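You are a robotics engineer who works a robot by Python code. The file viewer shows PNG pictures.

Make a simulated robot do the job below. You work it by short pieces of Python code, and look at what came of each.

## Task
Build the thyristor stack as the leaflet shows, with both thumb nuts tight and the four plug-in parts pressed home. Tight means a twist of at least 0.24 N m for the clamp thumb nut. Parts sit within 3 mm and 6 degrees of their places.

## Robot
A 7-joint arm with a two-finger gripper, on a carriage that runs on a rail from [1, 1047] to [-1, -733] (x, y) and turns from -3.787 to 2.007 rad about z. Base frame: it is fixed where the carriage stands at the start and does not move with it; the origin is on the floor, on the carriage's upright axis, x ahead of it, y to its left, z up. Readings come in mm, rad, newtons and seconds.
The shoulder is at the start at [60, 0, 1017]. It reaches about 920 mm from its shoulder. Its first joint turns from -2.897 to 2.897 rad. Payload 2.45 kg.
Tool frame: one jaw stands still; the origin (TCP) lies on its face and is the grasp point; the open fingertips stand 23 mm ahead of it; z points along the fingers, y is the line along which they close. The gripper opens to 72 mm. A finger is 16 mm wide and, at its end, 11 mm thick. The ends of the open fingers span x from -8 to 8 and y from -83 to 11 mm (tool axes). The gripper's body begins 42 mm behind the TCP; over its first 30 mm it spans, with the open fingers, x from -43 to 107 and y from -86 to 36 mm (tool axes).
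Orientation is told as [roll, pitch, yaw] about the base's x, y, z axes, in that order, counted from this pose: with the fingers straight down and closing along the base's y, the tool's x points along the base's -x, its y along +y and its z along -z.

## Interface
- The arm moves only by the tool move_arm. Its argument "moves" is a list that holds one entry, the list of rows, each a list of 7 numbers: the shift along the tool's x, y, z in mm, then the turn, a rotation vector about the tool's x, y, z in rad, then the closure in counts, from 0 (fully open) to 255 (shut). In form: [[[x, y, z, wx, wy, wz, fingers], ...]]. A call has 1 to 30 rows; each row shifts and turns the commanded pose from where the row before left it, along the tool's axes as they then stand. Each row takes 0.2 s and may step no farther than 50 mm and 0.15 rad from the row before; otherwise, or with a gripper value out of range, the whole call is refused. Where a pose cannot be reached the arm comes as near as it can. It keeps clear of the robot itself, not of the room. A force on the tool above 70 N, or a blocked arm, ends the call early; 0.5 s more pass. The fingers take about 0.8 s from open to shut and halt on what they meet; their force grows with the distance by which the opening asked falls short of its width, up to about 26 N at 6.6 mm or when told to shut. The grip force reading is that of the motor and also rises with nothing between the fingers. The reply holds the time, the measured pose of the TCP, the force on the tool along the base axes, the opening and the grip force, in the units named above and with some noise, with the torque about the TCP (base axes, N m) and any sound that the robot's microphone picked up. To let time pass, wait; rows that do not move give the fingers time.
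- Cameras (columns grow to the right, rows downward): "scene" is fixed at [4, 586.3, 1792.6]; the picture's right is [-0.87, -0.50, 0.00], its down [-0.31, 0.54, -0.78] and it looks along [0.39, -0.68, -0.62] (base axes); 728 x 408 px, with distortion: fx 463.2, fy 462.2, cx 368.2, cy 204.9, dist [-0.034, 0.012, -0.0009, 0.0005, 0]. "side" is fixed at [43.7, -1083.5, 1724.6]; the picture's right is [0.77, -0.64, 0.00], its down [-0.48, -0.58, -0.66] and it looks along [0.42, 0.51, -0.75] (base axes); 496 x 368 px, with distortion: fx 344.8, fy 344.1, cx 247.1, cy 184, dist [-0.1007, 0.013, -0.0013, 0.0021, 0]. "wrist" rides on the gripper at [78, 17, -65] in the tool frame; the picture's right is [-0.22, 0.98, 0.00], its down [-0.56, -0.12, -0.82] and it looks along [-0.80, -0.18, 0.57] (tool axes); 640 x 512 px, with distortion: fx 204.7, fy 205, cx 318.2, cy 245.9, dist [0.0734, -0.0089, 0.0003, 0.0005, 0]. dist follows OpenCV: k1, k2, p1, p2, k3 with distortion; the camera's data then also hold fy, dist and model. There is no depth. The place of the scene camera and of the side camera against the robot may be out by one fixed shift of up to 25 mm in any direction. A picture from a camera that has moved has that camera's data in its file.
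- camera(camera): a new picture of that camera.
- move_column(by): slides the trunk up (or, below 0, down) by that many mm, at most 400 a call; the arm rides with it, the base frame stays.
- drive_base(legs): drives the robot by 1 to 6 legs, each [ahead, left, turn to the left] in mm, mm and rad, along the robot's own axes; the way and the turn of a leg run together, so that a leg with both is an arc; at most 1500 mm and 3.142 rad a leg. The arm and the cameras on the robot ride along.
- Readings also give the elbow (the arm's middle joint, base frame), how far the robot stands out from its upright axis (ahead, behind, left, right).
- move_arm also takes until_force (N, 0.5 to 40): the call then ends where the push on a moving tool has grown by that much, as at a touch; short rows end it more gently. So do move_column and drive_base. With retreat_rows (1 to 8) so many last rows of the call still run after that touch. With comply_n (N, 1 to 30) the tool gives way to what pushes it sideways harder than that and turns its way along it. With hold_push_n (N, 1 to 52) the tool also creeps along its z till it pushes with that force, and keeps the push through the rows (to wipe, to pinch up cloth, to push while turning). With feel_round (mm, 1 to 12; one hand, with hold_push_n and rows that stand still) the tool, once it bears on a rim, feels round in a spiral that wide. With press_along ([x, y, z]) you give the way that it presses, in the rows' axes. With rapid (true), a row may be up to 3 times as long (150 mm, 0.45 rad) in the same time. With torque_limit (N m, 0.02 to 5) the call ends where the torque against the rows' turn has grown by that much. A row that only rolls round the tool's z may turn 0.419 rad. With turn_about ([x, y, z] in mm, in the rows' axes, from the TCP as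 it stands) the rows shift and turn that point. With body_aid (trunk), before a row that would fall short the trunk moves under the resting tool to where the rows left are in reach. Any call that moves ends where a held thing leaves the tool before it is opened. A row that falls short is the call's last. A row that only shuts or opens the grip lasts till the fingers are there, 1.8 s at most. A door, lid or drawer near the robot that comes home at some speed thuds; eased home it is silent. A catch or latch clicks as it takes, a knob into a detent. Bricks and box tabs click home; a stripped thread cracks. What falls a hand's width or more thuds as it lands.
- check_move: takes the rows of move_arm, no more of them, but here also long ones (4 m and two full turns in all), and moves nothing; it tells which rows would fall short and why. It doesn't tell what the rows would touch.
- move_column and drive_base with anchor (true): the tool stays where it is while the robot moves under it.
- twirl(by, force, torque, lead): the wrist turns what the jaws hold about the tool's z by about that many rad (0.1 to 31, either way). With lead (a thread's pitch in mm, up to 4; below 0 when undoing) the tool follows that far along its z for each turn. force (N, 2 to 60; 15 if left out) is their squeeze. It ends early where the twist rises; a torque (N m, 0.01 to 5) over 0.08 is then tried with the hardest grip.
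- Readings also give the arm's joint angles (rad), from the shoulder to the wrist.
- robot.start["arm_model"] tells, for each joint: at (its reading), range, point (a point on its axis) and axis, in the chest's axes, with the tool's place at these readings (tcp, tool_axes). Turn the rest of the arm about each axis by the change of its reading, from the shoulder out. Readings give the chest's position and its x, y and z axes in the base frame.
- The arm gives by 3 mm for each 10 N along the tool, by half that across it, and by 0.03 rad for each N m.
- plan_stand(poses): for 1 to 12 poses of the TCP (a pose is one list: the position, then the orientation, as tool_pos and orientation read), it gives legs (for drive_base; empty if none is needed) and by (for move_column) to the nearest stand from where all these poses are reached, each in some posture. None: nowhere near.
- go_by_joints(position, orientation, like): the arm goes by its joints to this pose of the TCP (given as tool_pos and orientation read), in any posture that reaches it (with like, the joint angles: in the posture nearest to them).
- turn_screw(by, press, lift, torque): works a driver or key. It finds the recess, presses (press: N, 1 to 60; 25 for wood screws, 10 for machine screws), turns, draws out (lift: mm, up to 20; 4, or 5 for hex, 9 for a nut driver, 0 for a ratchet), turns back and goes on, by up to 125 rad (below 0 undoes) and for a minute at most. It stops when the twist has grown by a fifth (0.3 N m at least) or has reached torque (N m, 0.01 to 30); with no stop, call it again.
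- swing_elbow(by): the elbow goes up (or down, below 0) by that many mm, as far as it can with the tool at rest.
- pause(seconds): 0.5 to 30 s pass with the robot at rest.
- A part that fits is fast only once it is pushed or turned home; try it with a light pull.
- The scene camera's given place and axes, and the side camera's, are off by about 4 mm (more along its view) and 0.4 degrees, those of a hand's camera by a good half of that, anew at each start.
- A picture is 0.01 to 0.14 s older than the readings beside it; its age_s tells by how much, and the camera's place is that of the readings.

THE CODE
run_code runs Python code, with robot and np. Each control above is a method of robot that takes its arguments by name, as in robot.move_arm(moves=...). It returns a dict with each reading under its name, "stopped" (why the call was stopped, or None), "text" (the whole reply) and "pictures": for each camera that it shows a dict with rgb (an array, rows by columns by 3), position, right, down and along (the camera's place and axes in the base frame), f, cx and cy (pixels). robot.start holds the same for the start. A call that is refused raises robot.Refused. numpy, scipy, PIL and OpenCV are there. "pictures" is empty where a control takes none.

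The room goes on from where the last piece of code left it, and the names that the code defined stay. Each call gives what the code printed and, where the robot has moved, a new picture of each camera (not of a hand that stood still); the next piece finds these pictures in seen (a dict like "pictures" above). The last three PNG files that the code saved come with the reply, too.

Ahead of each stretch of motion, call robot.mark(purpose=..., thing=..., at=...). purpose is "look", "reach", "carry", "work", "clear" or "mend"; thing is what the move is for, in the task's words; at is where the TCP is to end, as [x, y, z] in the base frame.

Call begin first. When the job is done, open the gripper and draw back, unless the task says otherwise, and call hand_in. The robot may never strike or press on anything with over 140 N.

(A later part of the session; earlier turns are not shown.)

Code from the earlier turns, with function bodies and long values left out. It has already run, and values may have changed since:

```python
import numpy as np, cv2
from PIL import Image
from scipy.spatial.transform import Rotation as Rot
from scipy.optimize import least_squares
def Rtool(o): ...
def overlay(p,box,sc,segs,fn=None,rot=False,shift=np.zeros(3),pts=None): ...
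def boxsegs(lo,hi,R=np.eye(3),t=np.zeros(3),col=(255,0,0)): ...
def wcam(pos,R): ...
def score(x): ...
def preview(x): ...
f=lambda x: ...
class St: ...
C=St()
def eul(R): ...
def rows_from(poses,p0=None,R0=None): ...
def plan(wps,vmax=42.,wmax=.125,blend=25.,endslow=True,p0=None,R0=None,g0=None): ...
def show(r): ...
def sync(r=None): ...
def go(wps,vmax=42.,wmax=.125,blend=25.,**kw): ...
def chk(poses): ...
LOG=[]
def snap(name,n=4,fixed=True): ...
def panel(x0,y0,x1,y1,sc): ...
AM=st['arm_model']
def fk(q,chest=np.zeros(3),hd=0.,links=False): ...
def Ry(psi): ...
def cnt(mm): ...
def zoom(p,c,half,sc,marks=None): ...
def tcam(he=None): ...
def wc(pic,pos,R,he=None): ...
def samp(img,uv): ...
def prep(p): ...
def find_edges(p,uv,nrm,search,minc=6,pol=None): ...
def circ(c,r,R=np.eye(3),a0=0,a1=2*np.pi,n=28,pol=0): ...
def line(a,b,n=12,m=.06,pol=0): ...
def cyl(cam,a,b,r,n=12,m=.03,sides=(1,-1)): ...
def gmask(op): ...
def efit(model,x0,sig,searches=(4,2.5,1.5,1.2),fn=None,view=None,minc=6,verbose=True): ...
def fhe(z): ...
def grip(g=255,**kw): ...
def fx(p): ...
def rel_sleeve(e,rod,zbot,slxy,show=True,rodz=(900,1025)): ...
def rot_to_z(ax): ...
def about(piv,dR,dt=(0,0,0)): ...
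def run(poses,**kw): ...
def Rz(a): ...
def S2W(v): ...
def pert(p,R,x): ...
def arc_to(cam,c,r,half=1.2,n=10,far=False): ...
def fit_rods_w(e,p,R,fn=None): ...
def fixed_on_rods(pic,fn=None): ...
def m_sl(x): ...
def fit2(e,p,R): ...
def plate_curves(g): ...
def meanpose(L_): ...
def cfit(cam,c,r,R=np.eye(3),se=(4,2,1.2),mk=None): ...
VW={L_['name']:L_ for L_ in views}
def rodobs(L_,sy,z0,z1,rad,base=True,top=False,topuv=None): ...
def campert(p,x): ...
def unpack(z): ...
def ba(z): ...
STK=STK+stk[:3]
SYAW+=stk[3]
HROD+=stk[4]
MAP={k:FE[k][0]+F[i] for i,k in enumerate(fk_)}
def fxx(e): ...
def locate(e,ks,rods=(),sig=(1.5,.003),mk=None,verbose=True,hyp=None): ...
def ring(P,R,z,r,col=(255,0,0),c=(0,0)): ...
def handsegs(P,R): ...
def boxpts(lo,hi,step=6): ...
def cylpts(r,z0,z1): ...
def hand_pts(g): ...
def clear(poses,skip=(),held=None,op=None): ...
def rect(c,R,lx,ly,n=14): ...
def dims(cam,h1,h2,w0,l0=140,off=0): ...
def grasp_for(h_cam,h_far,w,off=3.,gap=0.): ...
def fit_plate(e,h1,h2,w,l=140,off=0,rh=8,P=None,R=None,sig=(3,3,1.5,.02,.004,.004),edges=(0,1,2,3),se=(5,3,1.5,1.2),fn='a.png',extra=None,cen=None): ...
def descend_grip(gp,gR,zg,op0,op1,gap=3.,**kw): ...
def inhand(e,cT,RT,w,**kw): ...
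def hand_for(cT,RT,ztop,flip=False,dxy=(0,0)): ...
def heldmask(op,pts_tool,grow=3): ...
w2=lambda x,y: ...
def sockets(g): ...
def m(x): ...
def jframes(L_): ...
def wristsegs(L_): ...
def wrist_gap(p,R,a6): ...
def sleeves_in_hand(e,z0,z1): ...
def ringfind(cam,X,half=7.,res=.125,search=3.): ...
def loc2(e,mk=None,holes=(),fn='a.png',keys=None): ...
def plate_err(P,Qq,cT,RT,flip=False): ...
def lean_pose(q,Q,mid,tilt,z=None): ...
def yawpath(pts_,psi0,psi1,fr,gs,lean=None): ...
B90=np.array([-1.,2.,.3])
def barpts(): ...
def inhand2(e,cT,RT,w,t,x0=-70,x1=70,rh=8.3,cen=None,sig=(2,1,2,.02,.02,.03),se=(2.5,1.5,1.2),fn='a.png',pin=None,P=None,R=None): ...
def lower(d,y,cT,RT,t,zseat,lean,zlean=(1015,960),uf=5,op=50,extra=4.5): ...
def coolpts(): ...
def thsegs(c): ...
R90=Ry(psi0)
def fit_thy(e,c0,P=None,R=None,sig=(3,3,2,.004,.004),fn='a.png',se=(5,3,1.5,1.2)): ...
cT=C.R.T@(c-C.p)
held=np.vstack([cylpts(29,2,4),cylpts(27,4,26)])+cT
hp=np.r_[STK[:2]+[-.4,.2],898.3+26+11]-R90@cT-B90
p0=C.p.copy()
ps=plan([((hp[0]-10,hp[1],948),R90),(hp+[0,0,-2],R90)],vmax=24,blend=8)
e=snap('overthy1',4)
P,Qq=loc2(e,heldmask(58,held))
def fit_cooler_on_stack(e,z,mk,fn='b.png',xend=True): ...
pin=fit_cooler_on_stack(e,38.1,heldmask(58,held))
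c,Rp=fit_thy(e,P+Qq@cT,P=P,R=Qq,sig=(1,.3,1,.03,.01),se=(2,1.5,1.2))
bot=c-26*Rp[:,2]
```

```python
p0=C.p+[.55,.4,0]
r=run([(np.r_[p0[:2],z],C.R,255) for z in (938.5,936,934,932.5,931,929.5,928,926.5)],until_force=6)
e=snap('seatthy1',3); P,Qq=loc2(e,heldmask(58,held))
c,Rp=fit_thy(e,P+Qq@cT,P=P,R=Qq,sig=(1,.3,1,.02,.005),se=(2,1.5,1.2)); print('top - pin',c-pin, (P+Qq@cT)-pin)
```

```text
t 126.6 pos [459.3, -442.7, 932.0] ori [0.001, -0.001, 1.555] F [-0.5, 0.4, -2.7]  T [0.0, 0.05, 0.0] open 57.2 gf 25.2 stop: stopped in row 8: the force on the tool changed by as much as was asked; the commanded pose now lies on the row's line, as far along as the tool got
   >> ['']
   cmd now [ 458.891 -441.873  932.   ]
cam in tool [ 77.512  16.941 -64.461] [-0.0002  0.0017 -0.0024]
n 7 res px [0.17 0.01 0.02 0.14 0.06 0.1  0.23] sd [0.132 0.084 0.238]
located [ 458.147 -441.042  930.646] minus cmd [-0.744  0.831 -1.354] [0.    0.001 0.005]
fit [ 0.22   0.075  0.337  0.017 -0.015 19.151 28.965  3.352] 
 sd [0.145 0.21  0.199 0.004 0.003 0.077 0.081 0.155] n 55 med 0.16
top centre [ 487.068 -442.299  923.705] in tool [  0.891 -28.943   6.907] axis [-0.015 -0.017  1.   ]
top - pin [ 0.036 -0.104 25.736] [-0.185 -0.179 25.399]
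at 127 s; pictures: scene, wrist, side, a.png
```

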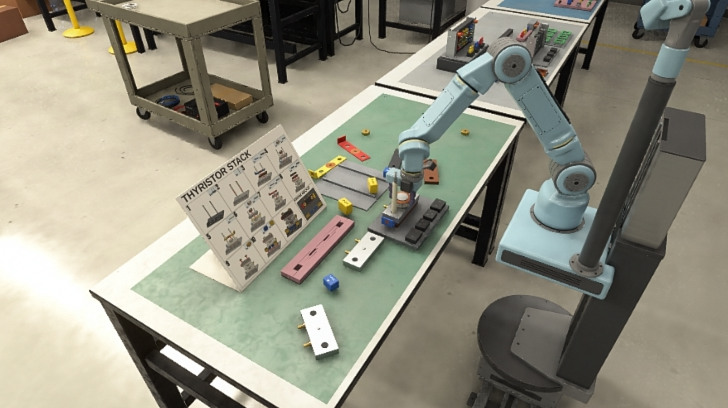

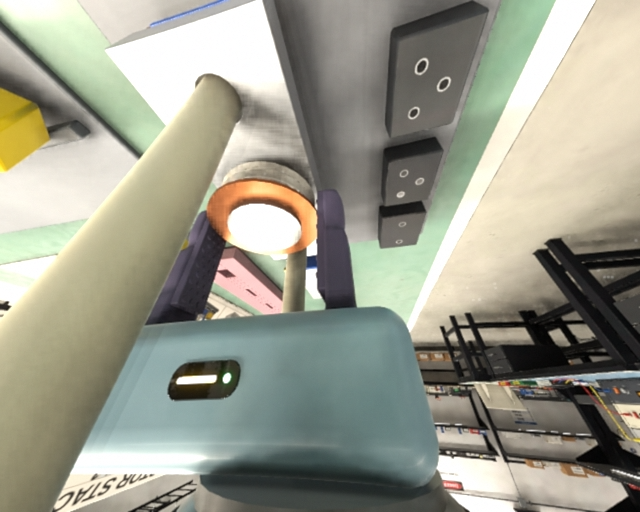

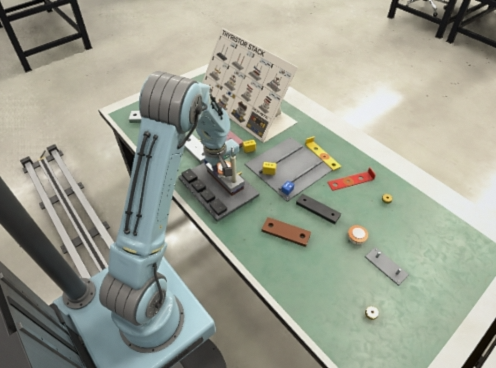

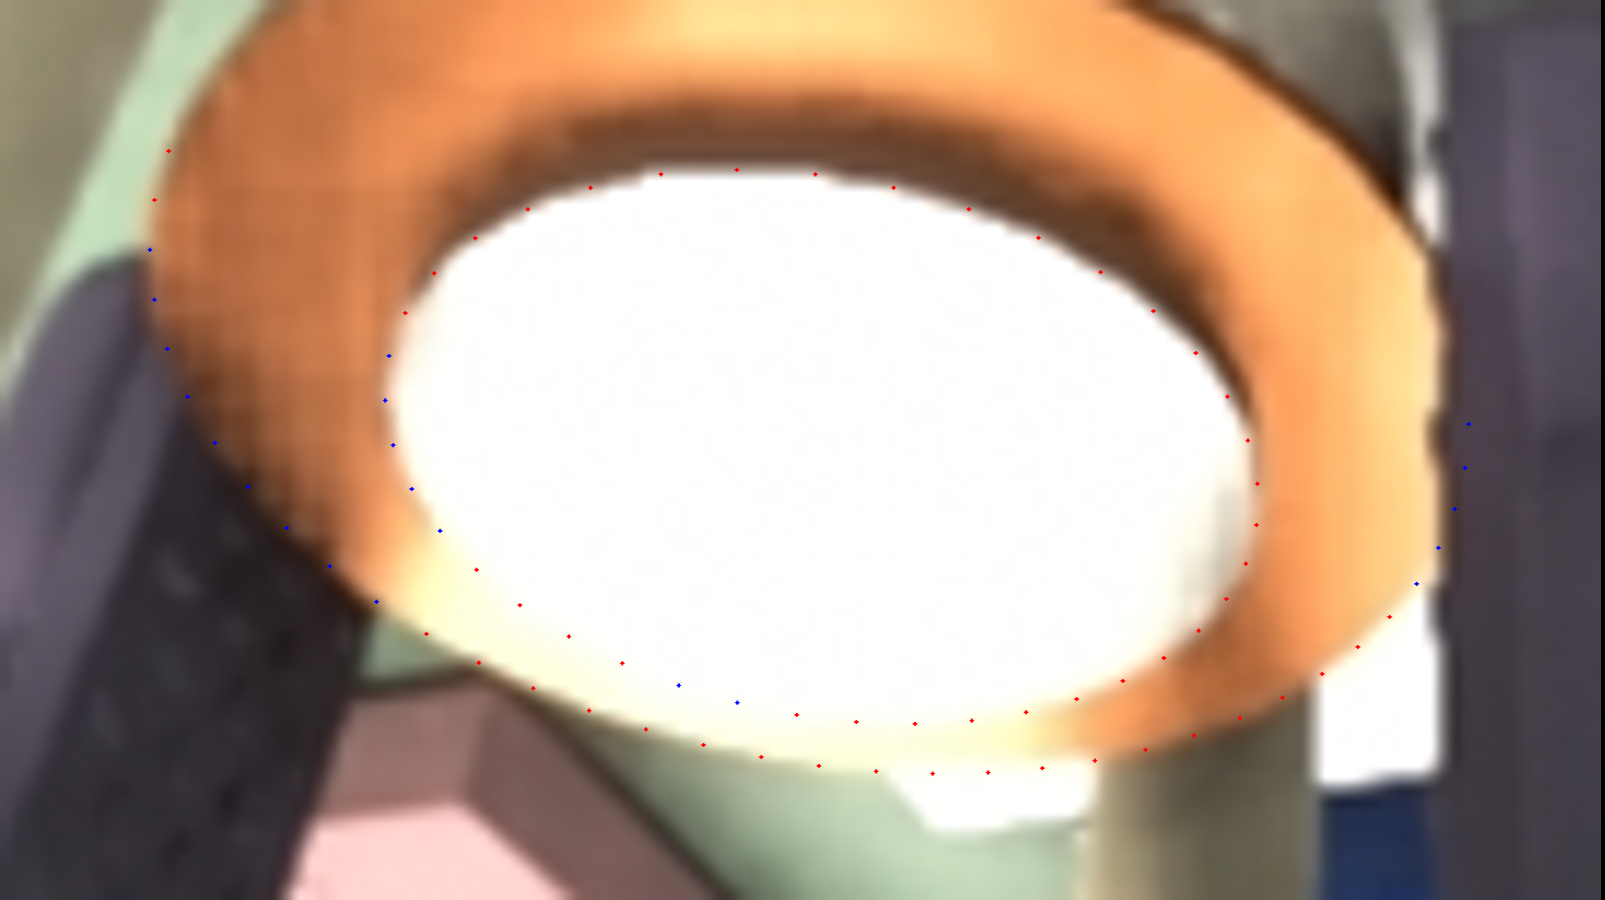

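```python
Yc=(MAP['y1']+MAP['y2'])/2; ex=(MAP['y2']-MAP['y1']); ex/=np.linalg.norm(ex); ey=np.cross([0,0,1],ex); ey/=np.linalg.norm(ey); YR0=np.stack([ex,ey,np.cross(ex,ey)],1)
def barsegs(c,R,L=88,H=20,col=(255,0,0)):
    return boxsegs((-L,-20,-4),(70,20,0),R,c,col)+boxsegs((-L,-20,0),(-L+4,20,H),R,c,(0,0,255))+ring(c+R@[50,0,0],R,0,8.3,col)+ring(c-R@[50,0,0],R,0,8.3,col)
YR=YR0@Rot.from_rotvec([-.17,0,0]).as_matrix(); print(YR)
a=overlay(VW['leaf']['cam'],(0,80,160,170),8,barsegs(Yc,YR)); b=overlay(VW['drv']['cam'],(490,90,640,170),8,barsegs(Yc,YR))
Image.fromarray(np.vstack([a,np.pad(b,((0,0),(0,80),(0,0)))])).save('a.png')
Lp=[L_ for L_ in LOG if L_['name']=='presrod1'][0]
Bc=(MAP['b1']+MAP['b2'])/2; ex=(MAP['b1']-MAP['b2']); ex[2]=0; ex/=np.linalg.norm(ex); BR=np.stack([ex,np.cross([0,0,1],ex),[0,0,1]],1)
a=overlay(VW['sl1seated']['cam'],(5,90,165,180),8,barsegs(Bc,BR)); b=overlay(Lp['cam'],(120,30,280,100),8,barsegs(Bc,BR))
Image.fromarray(np.vstack([a,b])).save('b.png')
```

```text
[[-0.127  0.978  0.167]
 [-0.992 -0.124 -0.025]
 [-0.004 -0.169  0.986]]
at 127 s; pictures: a.png, b.png
```

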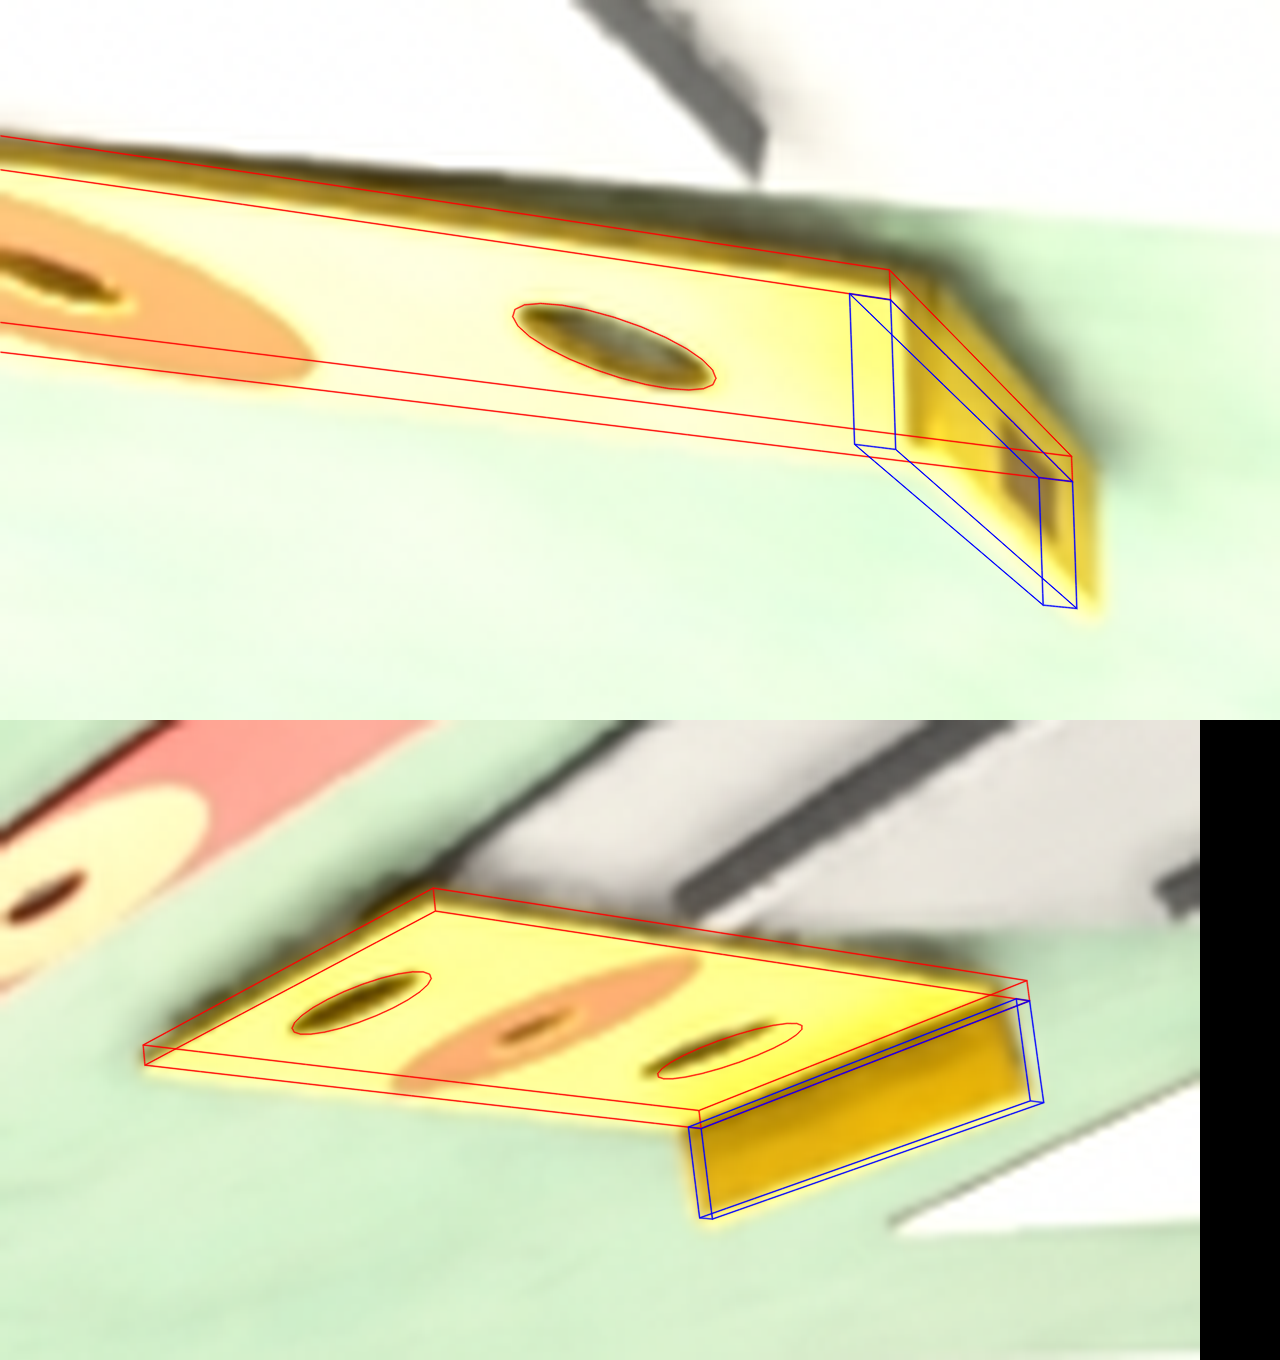

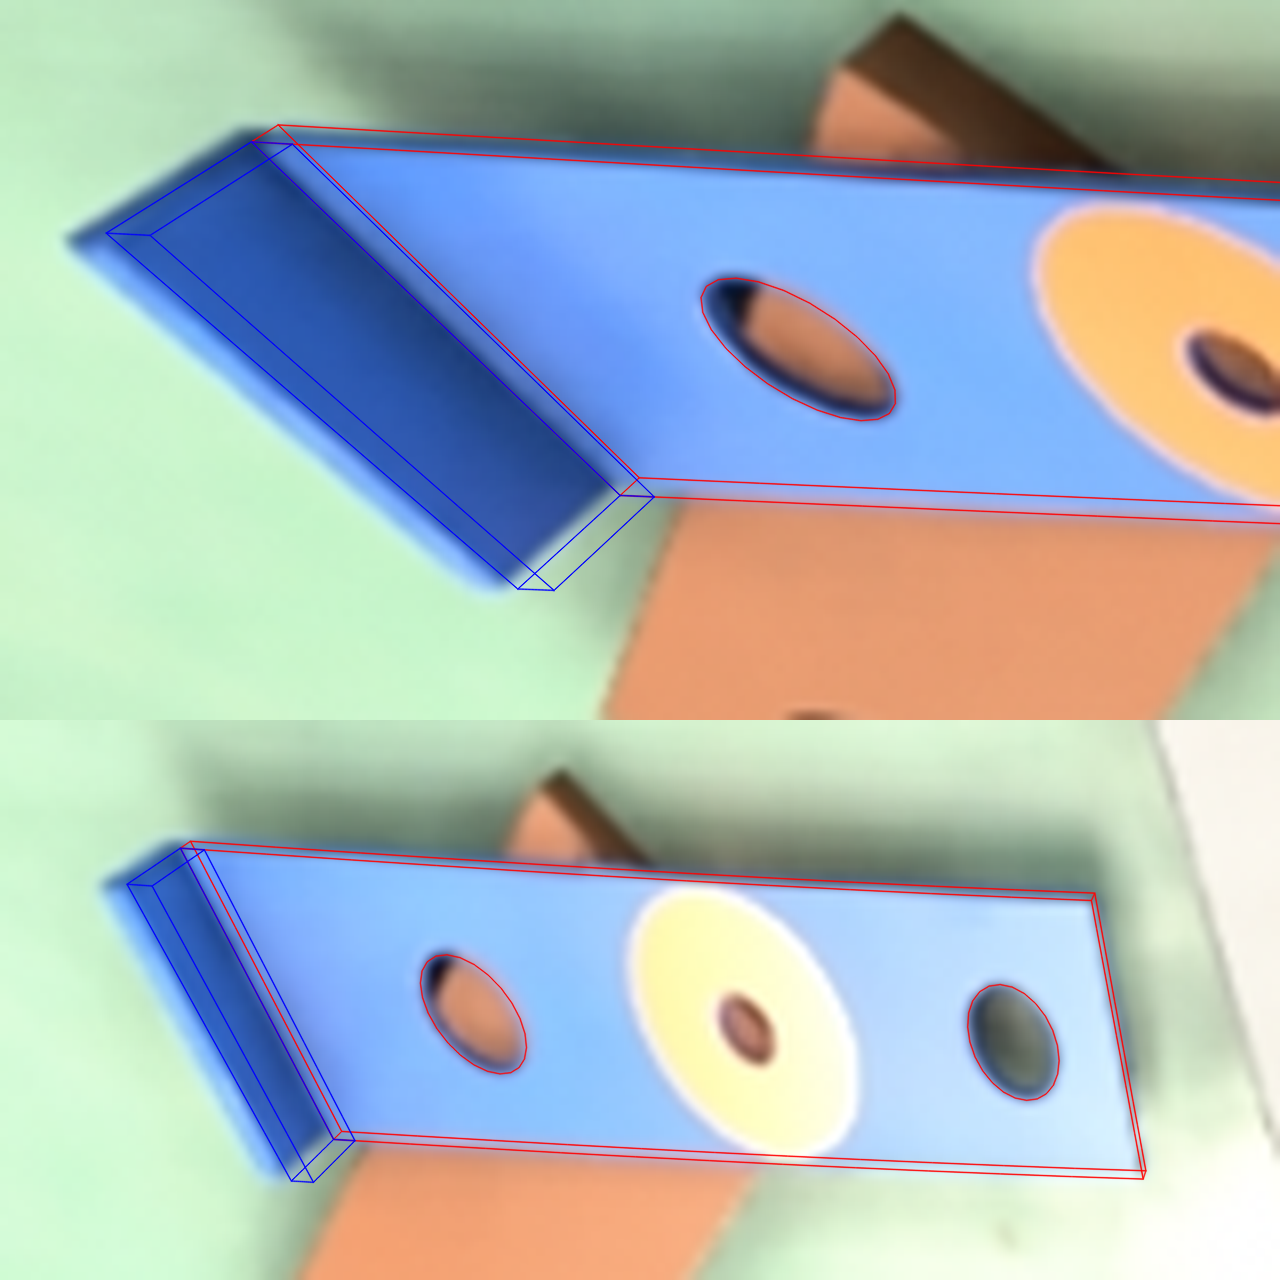

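```python
QL=np.array(AM['range'])
def ik(p,R,q0,chest,hd=0.,it=30):
    q=np.array(q0,float)
    def err(q):
        P_,R_=fk(q,chest,hd); return np.r_[(p-P_)/300,Rot.from_matrix(R@R_.T).as_rotvec()]
    for i in range(it):
        e0=err(q)
        if np.abs(e0).max()<2e-4: break
        J=np.stack([(e0-err(q+np.eye(7)[k]*1e-4))/1e-4 for k in range(7)],1)
        dq=J.T@np.linalg.solve(J@J.T+1e-3*np.eye(6),e0); q=q+dq*min(1,.3/np.abs(dq).max())
    return q,np.abs(e0).max()
def simulate(poses,q0,chest,hd=0.,verbose=True):
    q=np.array(q0,float); out=[]; worst=1e9
    for p,R,g in poses:
        q,er=ik(p,R,q,chest,hd); _,_,Lk=fk(q,chest,hd,True)
        segs=[(Lk[1],Lk[3],60),(Lk[3],Lk[4],58),(Lk[4],Lk[5],42),(Lk[5],Lk[5],58)]
        rod=np.array([S2W((0,sy,z)) for sy in (50,-50) for z in (150,170,HROD)])
        dm=min(np.linalg.norm(np.linspace(a,b,20)[:,None]-rod[None],axis=2).min()-rr-4 for a,b,rr in segs); worst=min(worst,dm)
        out.append((q.copy(),er,dm))
    Qs=np.array([o[0] for o in out])
    if verbose: print('q end',q,'min',Qs.min(0),'max',Qs.max(0),'err',max(o[1] for o in out).round(4),'arm-rod',round(worst,1),'end',round(out[-1][2],1))
    return q,out
def tabgrasp(c,Rb,al,gap=0.):
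    z=-np.cos(al)*Rb[:,2]+np.sin(al)*Rb[:,1]; y=Rb[:,0]; R=np.stack([np.cross(y,z),y,z],1)
    tip=c+Rb@[-88+gap,5,8*np.sin(al)+1.8]
    return tip-23*z,R
AL=np.radians(37); gp,gR=tabgrasp(Yc,YR,AL,3); print(gp,eul(gR))
qn=C.last['joint angles']
def lean_yaw(psi,th):
    # yaw psi, fingers swung by th toward the tool's +x
    return Ry(psi)@Rot.from_rotvec([0,th,0]).as_matrix()
th=np.arccos(-gR[2,2]); psg=np.arctan2(-gR[0,1],gR[1,1])-2*np.pi; print(th,psg,Rot.from_matrix(lean_yaw(psg,th).T@gR).as_rotvec())
pst=np.array([458,-442,1095.])
def ypath(): return plan([((520,-470,1110),lean_yaw(.5,.05)),((600,-510,1100),lean_yaw(-.7,.15)),((700,-520,1050),lean_yaw(-1.9,.3)),((780,-495,980),lean_yaw(-2.9,.43)),(gp-55*gR[:,2],gR),(gp,gR)],wmax=.138,p0=pst,R0=R90)
for yc,zc_ in ((-500,1097),(-450,1097),(-420,1097),(-450,1060)):
    ch=np.array([-1,yc,zc_]); q=np.array(qn)
    for u in np.linspace(0,1,8): q,_=ik(C.p+(pst-C.p)*min(1,2*u),R90,q,np.array([-1,-692,1017])*(1-u)+ch*u)
    print(yc,zc_); simulate(ypath(),q,ch)
```

```text
[ 845.738 -485.472  875.051] [-0.005  0.476  3.012]
0.47578805405407626 -3.2688898368007537 [ 0.004 -0.     0.002]
-500 1097
q end [-0.315  1.471 -0.991  0.757  0.949  0.935  2.62 ] min [-0.389  0.283 -0.991  0.757 -0.315  0.917 -1.523] max [-0.01   1.471  0.154  2.064  0.962  1.437  2.62 ] err 0.0002 arm-rod 5.7 end 5.7
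-450 1097
q end [-0.243  1.469 -0.985  0.757  0.982  0.945  2.526] min [-0.312  0.274 -0.985  0.757 -0.306  0.929 -1.655] max [0.092 1.469 0.128 2.076 0.996 1.481 2.526] err 0.0002 arm-rod 5.8 end 5.8
-420 1097
q end [-0.194  1.475 -0.988  0.739  0.997  0.96   2.479] min [-0.264  0.275 -0.988  0.739 -0.301  0.929 -1.735] max [0.152 1.475 0.112 2.074 1.012 1.517 2.479] err 0.0002 arm-rod 5.9 end 5.9
-450 1060
q end [-0.246  1.403 -0.965  0.779  0.913  0.979  2.526] min [-0.308  0.22  -0.965  0.779 -0.35   0.969 -1.71 ] max [0.087 1.403 0.121 2.018 0.917 1.575 2.526] err 0.0001 arm-rod -3.7 end -3.7
at 127 s; pictures: none, as the robot has not moved
```

```python
def ik_q3(p,R,q0,chest,q3=0.,hd=0.):
    def f(q):
        P_,R_=fk(q,chest,hd); return np.r_[(p-P_)/300,Rot.from_matrix(R@R_.T).as_rotvec(),.05*(q[2]-q3)]
    o=least_squares(f,np.clip(q0,QL[:,0]+.02,QL[:,1]-.02),bounds=(QL[:,0]+.01,QL[:,1]-.01)); return o.x,np.abs(o.fun[:6]).max()
def jsweep(q0,q1,chest,g,held=None):
    ps=[(*fk(q0+(q1-q0)*u,chest),g) for u in np.linspace(0,1,25)]
    sv=(C.p,C.R); C.p,C.R=ps[0][0],ps[0][1]; clear(ps[1:],held=held); C.p,C.R=sv
    print('tcp',[tuple(np.round(p[0]).astype(int).tolist()) for p in ps[::4]])
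pre=gp-48*gR[:,2]
for yc in (-470,-440):
  ch=np.array([-1,yc,1097.]); q=np.array(qn)
  for u in np.linspace(0,1,8): q,_=ik(C.p+(pst-C.p)*min(1,2*u),R90,q,np.array([-1,-692,1017])*(1-u)+ch*u)
  for q3 in (0,-.25):
    q1,er=ik_q3(pre,gR,[0,1.2,0,.8,-.3,1.2,2.8],ch,q3); print(yc,q3,q,q1,er); jsweep(q,q1,ch,cnt(26))
    simulate([(pre,gR,0),(gp,gR,0)],q1,ch)
```

```text
-470 0 [ 0.062  0.269  0.156  2.09  -0.3    0.918 -1.666] [-0.078  1.176 -0.201  0.969  0.059  0.625  2.992] 0.000995384397264386
clear: [(('body', 'leaflet'), 30.4), (('cam', 'leaflet'), 39.4), (('fixed', 'rod'), 39.7), (('moving', 'rod'), 42.6), (('cam', 'rod'), 51.6)]
tcp [(458, -442, 1095), (535, -447, 1078), (607, -457, 1055), (673, -468, 1025), (731, -478, 992), (782, -484, 956), (824, -483, 918)]
q end [-0.062  1.326 -0.213  0.761  0.045  0.692  2.996] min [-0.08   1.176 -0.213  0.761  0.045  0.625  2.994] max [-0.062  1.326 -0.203  0.969  0.059  0.692  2.996] err 0.0 arm-rod 53.0 end 53.0
-470 -0.25 [ 0.062  0.269  0.156  2.09  -0.3    0.918 -1.666] [-0.099  1.18  -0.25   0.969  0.13   0.632  2.95 ] 7.780094316937418e-10
clear: [(('body', 'leaflet'), 30.2), (('fixed', 'rod'), 39.7), (('cam', 'leaflet'), 41.2), (('moving', 'rod'), 42.4), (('cam', 'rod'), 51.7)]
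tcp [(458, -442, 1095), (535, -448, 1078), (607, -458, 1054), (673, -470, 1024), (731, -480, 991), (782, -485, 955), (824, -483, 918)]
q end [-0.079  1.33  -0.263  0.761  0.116  0.698  2.96 ] min [-0.099  1.18  -0.263  0.761  0.116  0.632  2.95 ] max [-0.079  1.33  -0.25   0.969  0.13   0.698  2.96 ] err 0.0 arm-rod 53.6 end 53.6
-440 0 [ 0.123  0.266  0.14   2.093 -0.294  0.916 -1.747] [-0.003  1.174 -0.125  0.963 -0.023  0.621  2.992] 0.0006206304478051342
clear: [(('body', 'leaflet'), 30.4), (('cam', 'leaflet'), 38.1), (('fixed', 'rod'), 41.0), (('moving', 'rod'), 42.3), (('cam', 'rod'), 51.8)]
tcp [(458, -442, 1095), (535, -449, 1079), (607, -458, 1056), (673, -469, 1027), (732, -478, 994), (782, -483, 957), (824, -483, 918)]
q end [ 0.007  1.326 -0.134  0.752 -0.037  0.69   2.986] min [-0.004  1.174 -0.134  0.752 -0.037  0.621  2.986] max [ 0.007  1.326 -0.126  0.963 -0.023  0.69   2.993] err 0.0 arm-rod 54.2 end 54.2
-440 -0.25 [ 0.123  0.266  0.14   2.093 -0.294  0.916 -1.747] [-0.054  1.183 -0.25   0.963  0.166  0.637  2.878] 1.3186915263455983e-10
clear: [(('body', 'leaflet'), 30.2), (('fixed', 'rod'), 41.0), (('moving', 'rod'), 41.9), (('cam', 'leaflet'), 43.5), (('cam', 'rod'), 52.3)]
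tcp [(458, -442, 1095), (535, -450, 1078), (607, -462, 1054), (672, -474, 1025), (731, -483, 991), (781, -488, 955), (824, -483, 918)]
q end [-0.036  1.334 -0.266  0.752  0.151  0.705  2.892] min [-0.054  1.183 -0.266  0.752  0.151  0.637  2.878] max [-0.036  1.334 -0.25   0.963  0.166  0.705  2.892] err 0.0 arm-rod 53.2 end 53.2
at 127 s; pictures: none, as the robot has not moved
```

```python
C.p[2]=931.0; p0=C.p.copy()
robot.mark(purpose='clear',thing='first thyristor',at=[457,-444,1095])
ps=[(p0,C.R,cnt(63)),(p0+[-2,-.5,1],C.R,cnt(65))]+plan([(p0+[-3,-3,35],R90,cnt(65)),(p0+[-3,-3,84],R90,cnt(26))],p0=p0+[-2,-.5,1],g0=cnt(65))
clear(ps); run(ps)
r=robot.move_column(by=80); show(r); print(r['chest position'],r['trunk travel left (down, up)'])
C.p=C.p+[0,0,80]
robot.mark(purpose='reach',thing='yellow busbar',at=[float(v) for v in gp])
r=robot.drive_base(legs=[[0,262,0]],anchor=True); show(r); print(r['chest position'],r['robot x, y, heading'],r['joint angles'])
```

```text
clear: [(('box', 'rod'), 6.3), (('link6', 'rod'), 10.1), (('flange', 'rod'), 14.9), (('body', 'rod'), 17.7), (('strut', 'rod'), 22.4)]
t 128.4 pos [454.8, -445.4, 1014.4] ori [-0.003, -0.006, 1.552] F [0.2, -0.3, 0.1]  T [-0.02, 0.0, 0.03] open 25.3 gf 0.0 stop: None
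   err [-1.091 -0.527 -0.6  ] [ 0.0059 -0.0031 -0.0015] q [-0.374, 0.412, 0.232, 1.868, -0.391, 1.019, -1.155]
t 130.0 pos [454.7, -445.2, 1094.1] ori [-0.001, -0.006, 1.554] F [-0.1, 0.2, 0.1]  T [0.01, 0.0, -0.01] open 25.3 gf 0.0 stop: None
[-1.7, -694.5, 1096.3] [-581.0, 9.0]
t 135.8 pos [454.4, -445.5, 1094.6] ori [-0.001, -0.006, 1.554] F [-0.6, -0.3, 0.4]  T [0.0, 0.01, -0.01] open 25.3 gf 0.1 stop: None
[0.2, -433.0, 1095.2] [-3.4, -436.0, 0.005] [0.154, 0.257, 0.131, 2.101, -0.283, 0.913, -1.785]
at 136 s; pictures: scene, wrist, side
```

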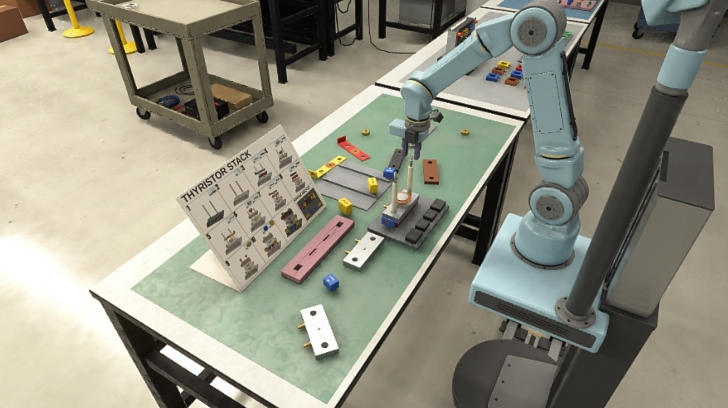

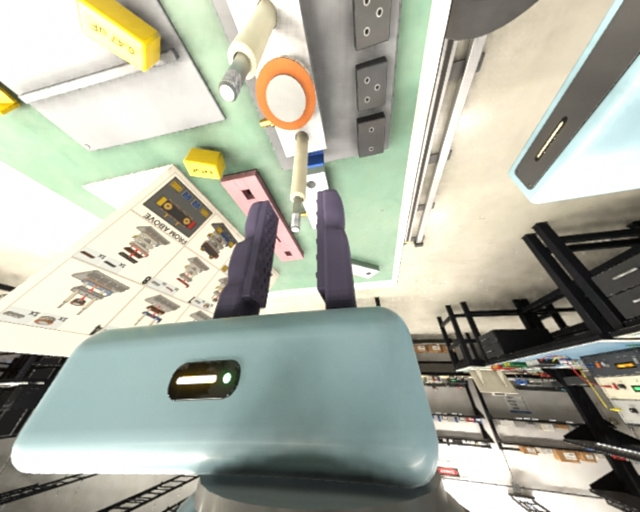

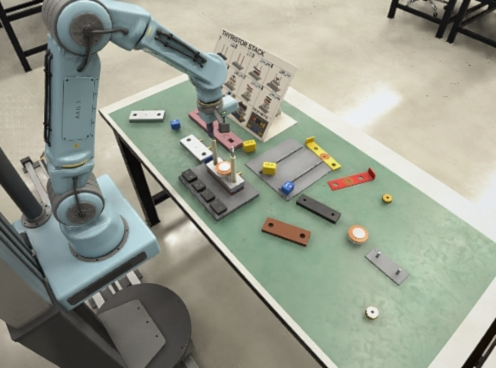

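```python
e=snap('afterthy1',3); P,Qq=loc2(e)
c,Rp=fit_thy(e,S2W((0.5,0,64)),P=P,R=Qq,sig=(2,2,2,.01,.01),se=(2,1.5,1.2)); print(Rz(SYAW).T@(c-STK))
ch=np.array([-1,-434.5,1095.5]); qn=np.array(C.last['joint angles'])
q1,er=ik_q3(pre,gR,[0,1.2,0,.8,-.3,1.2,2.8],ch,-.33); print(q1,er); jsweep(qn,q1,ch,cnt(26)); simulate([(pre,gR,0),(gp,gR,0)],q1,ch)
def gbj(p,R,like):
    r=robot.go_by_joints(position=[float(v) for v in p],orientation=[float(v) for v in eul(R)],like=[float(v) for v in like]); show(r)
    C.p,C.R=np.array(p,float),R.copy()
    print('   err',np.array(r['tool_pos'])-C.p,Rot.from_matrix(Rtool(r['orientation'])@C.R.T).as_rotvec(),'q',r['joint angles'],'elbow',r['elbow'],'chest',r['chest position']); return r
r=gbj(pre,gR,q1); e=snap('preyel',4)
overlay(wc(e['w'],C.p,C.R),(200,20,640,300),4,barsegs(Yc,YR,L=92),'b.png')
```

```text
cam in tool [ 77.299  16.432 -65.081] [ 0.0006  0.0047 -0.0024]
n 6 res px [0.2  0.11 0.04 0.13 0.04 0.04] sd [0.404 0.39  0.488]
located [ 454.377 -444.232 1094.552] minus cmd [-1.513  0.641 -0.448] [ 0.005 -0.001  0.002]
fit [ 0.292  0.019 -1.793 -0.006  0.002 19.113 28.956  3.419] 
 sd [0.198 0.303 0.881 0.007 0.007 0.083 0.089 0.352] n 76 med 0.07
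top centre [ 487.035 -442.429  922.364] in tool [ -1.512 -32.454 172.23 ] axis [0.002 0.006 1.   ]
[ 0.791  0.024 62.207]
[-0.078  1.19  -0.33   0.962  0.286  0.659  2.794] 5.448165059836659e-10
clear: [(('body', 'leaflet'), 30.2), (('fixed', 'rod'), 33.1), (('moving', 'rod'), 34.1), (('cam', 'leaflet'), 51.1), (('fixed', 'table'), 53.1)]
tcp [(455, -451, 1095), (532, -460, 1078), (604, -473, 1053), (670, -485, 1024), (729, -493, 990), (780, -494, 955), (824, -483, 918)]
q end [-0.054  1.341 -0.35   0.75   0.27   0.724  2.822] min [-0.078  1.19  -0.35   0.75   0.27   0.659  2.794] max [-0.054  1.341 -0.33   0.962  0.286  0.724  2.822] err 0.0 arm-rod 46.9 end 46.9
t 143.1 pos [823.9, -483.4, 917.3] ori [-0.001, 0.475, 3.011] F [-0.3, 0.3, 0.1]  T [-0.04, 0.02, -0.01] open 25.3 gf 0.1 stop: None
   err [-0.008 -0.546 -0.42 ] [-0.003  0.001 -0.003] q [-0.082, 1.196, -0.368, 0.963, 0.34, 0.668, 2.756] elbow [449.1, -411.1, 1211.4] chest [0.3, -433.1, 1095.3]
cam in tool [ 78.31   17.028 -65.784] [ 0.0031  0.0018 -0.0038]
at 143 s; pictures: scene, wrist, side, a.png, b.png
```

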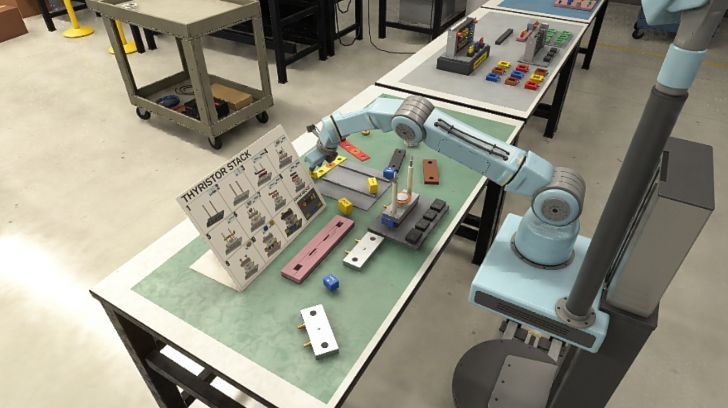

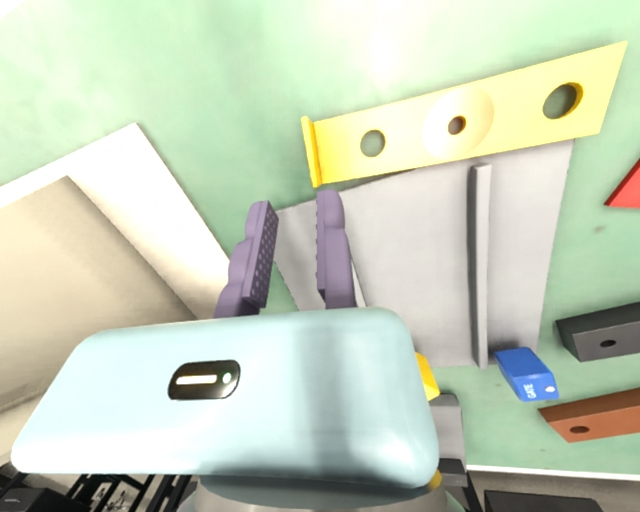

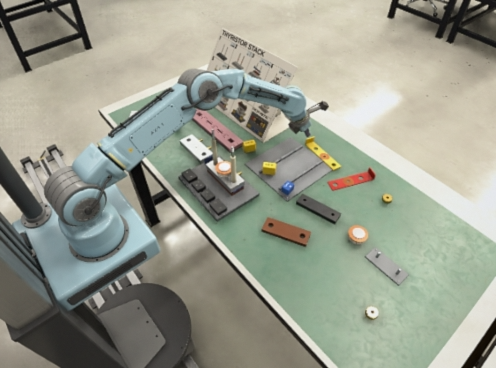

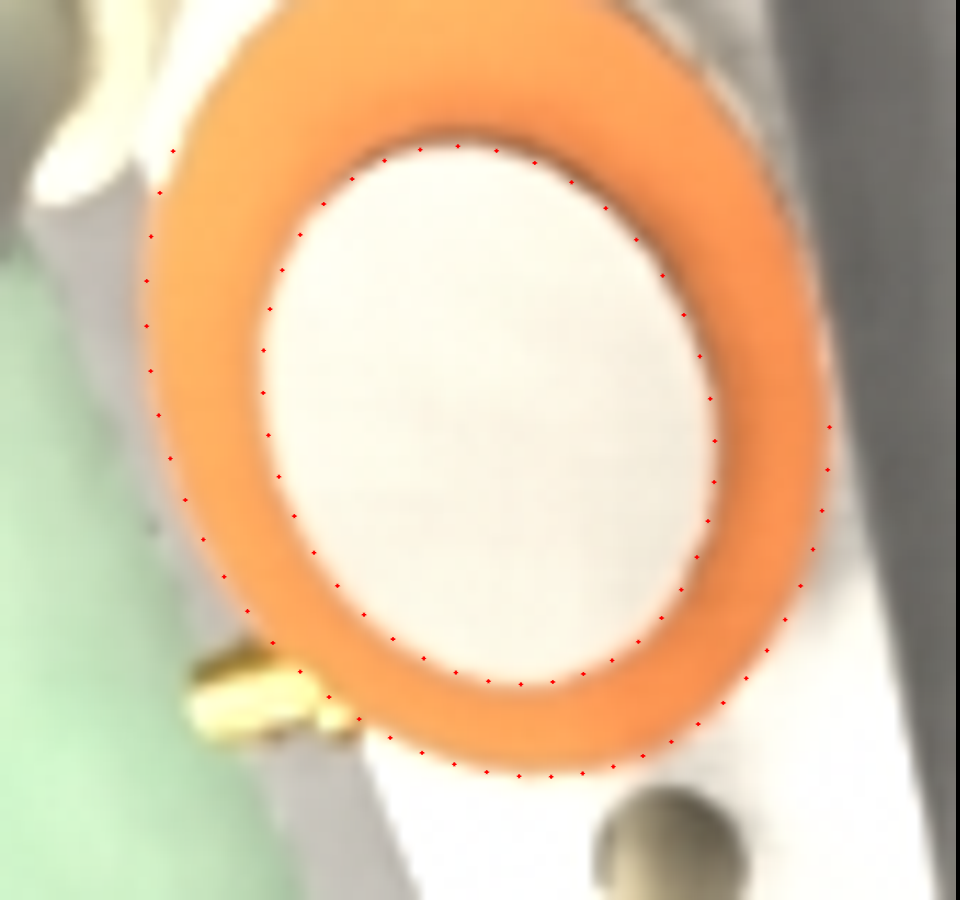

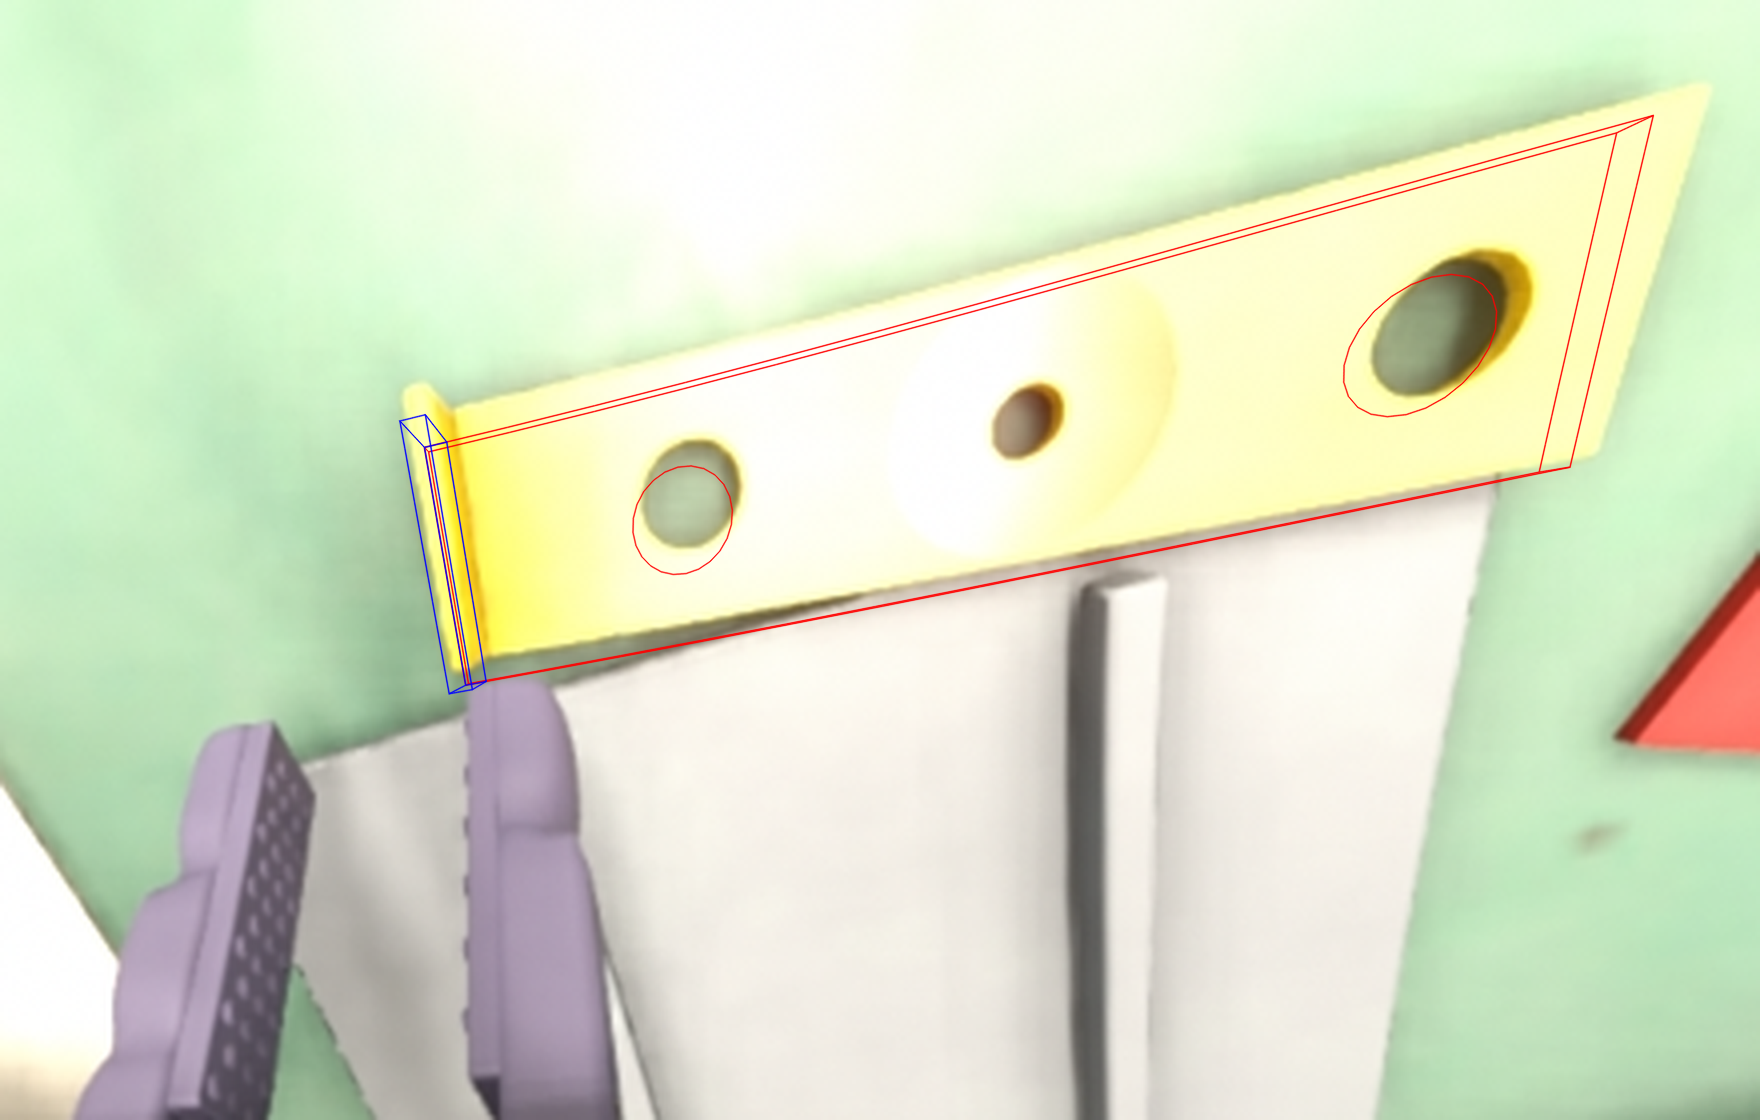

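```python
c0=Yc+YR@[.8,4.5,2]; 
cT,RT=inhand2(e,C.R.T@(c0-C.p),C.R.T@YR,39.8,3.9,x0=-88,sig=(3,3,4,.02,.1,.03),se=(6,4,2.5,1.5,1.2))
c,Rp=C.p+C.R@cT,C.R@RT; print(c,Rp)
overlay(wc(e['w'],C.p,C.R),(280,20,640,220),5,barsegs(c,Rp,L=92),'b.png')
```

```text
fit [ 0.841 -2.04   0.819 -0.019  0.054  0.002 -0.026  0.   ] 
 sd [0.067 0.036 0.208 0.001 0.004 0.002 0.019 0.4  ] n 105 med 0.17
in tool [-4.313 86.641 72.503] x axis [-0.016  1.    -0.009] normal [ 0.558  0.001 -0.83 ]
[ 842.08  -572.253  850.94 ] [[-0.145  0.983  0.114]
 [-0.989 -0.144 -0.02 ]
 [-0.003 -0.116  0.993]]
at 143 s; pictures: a.png, b.png
```

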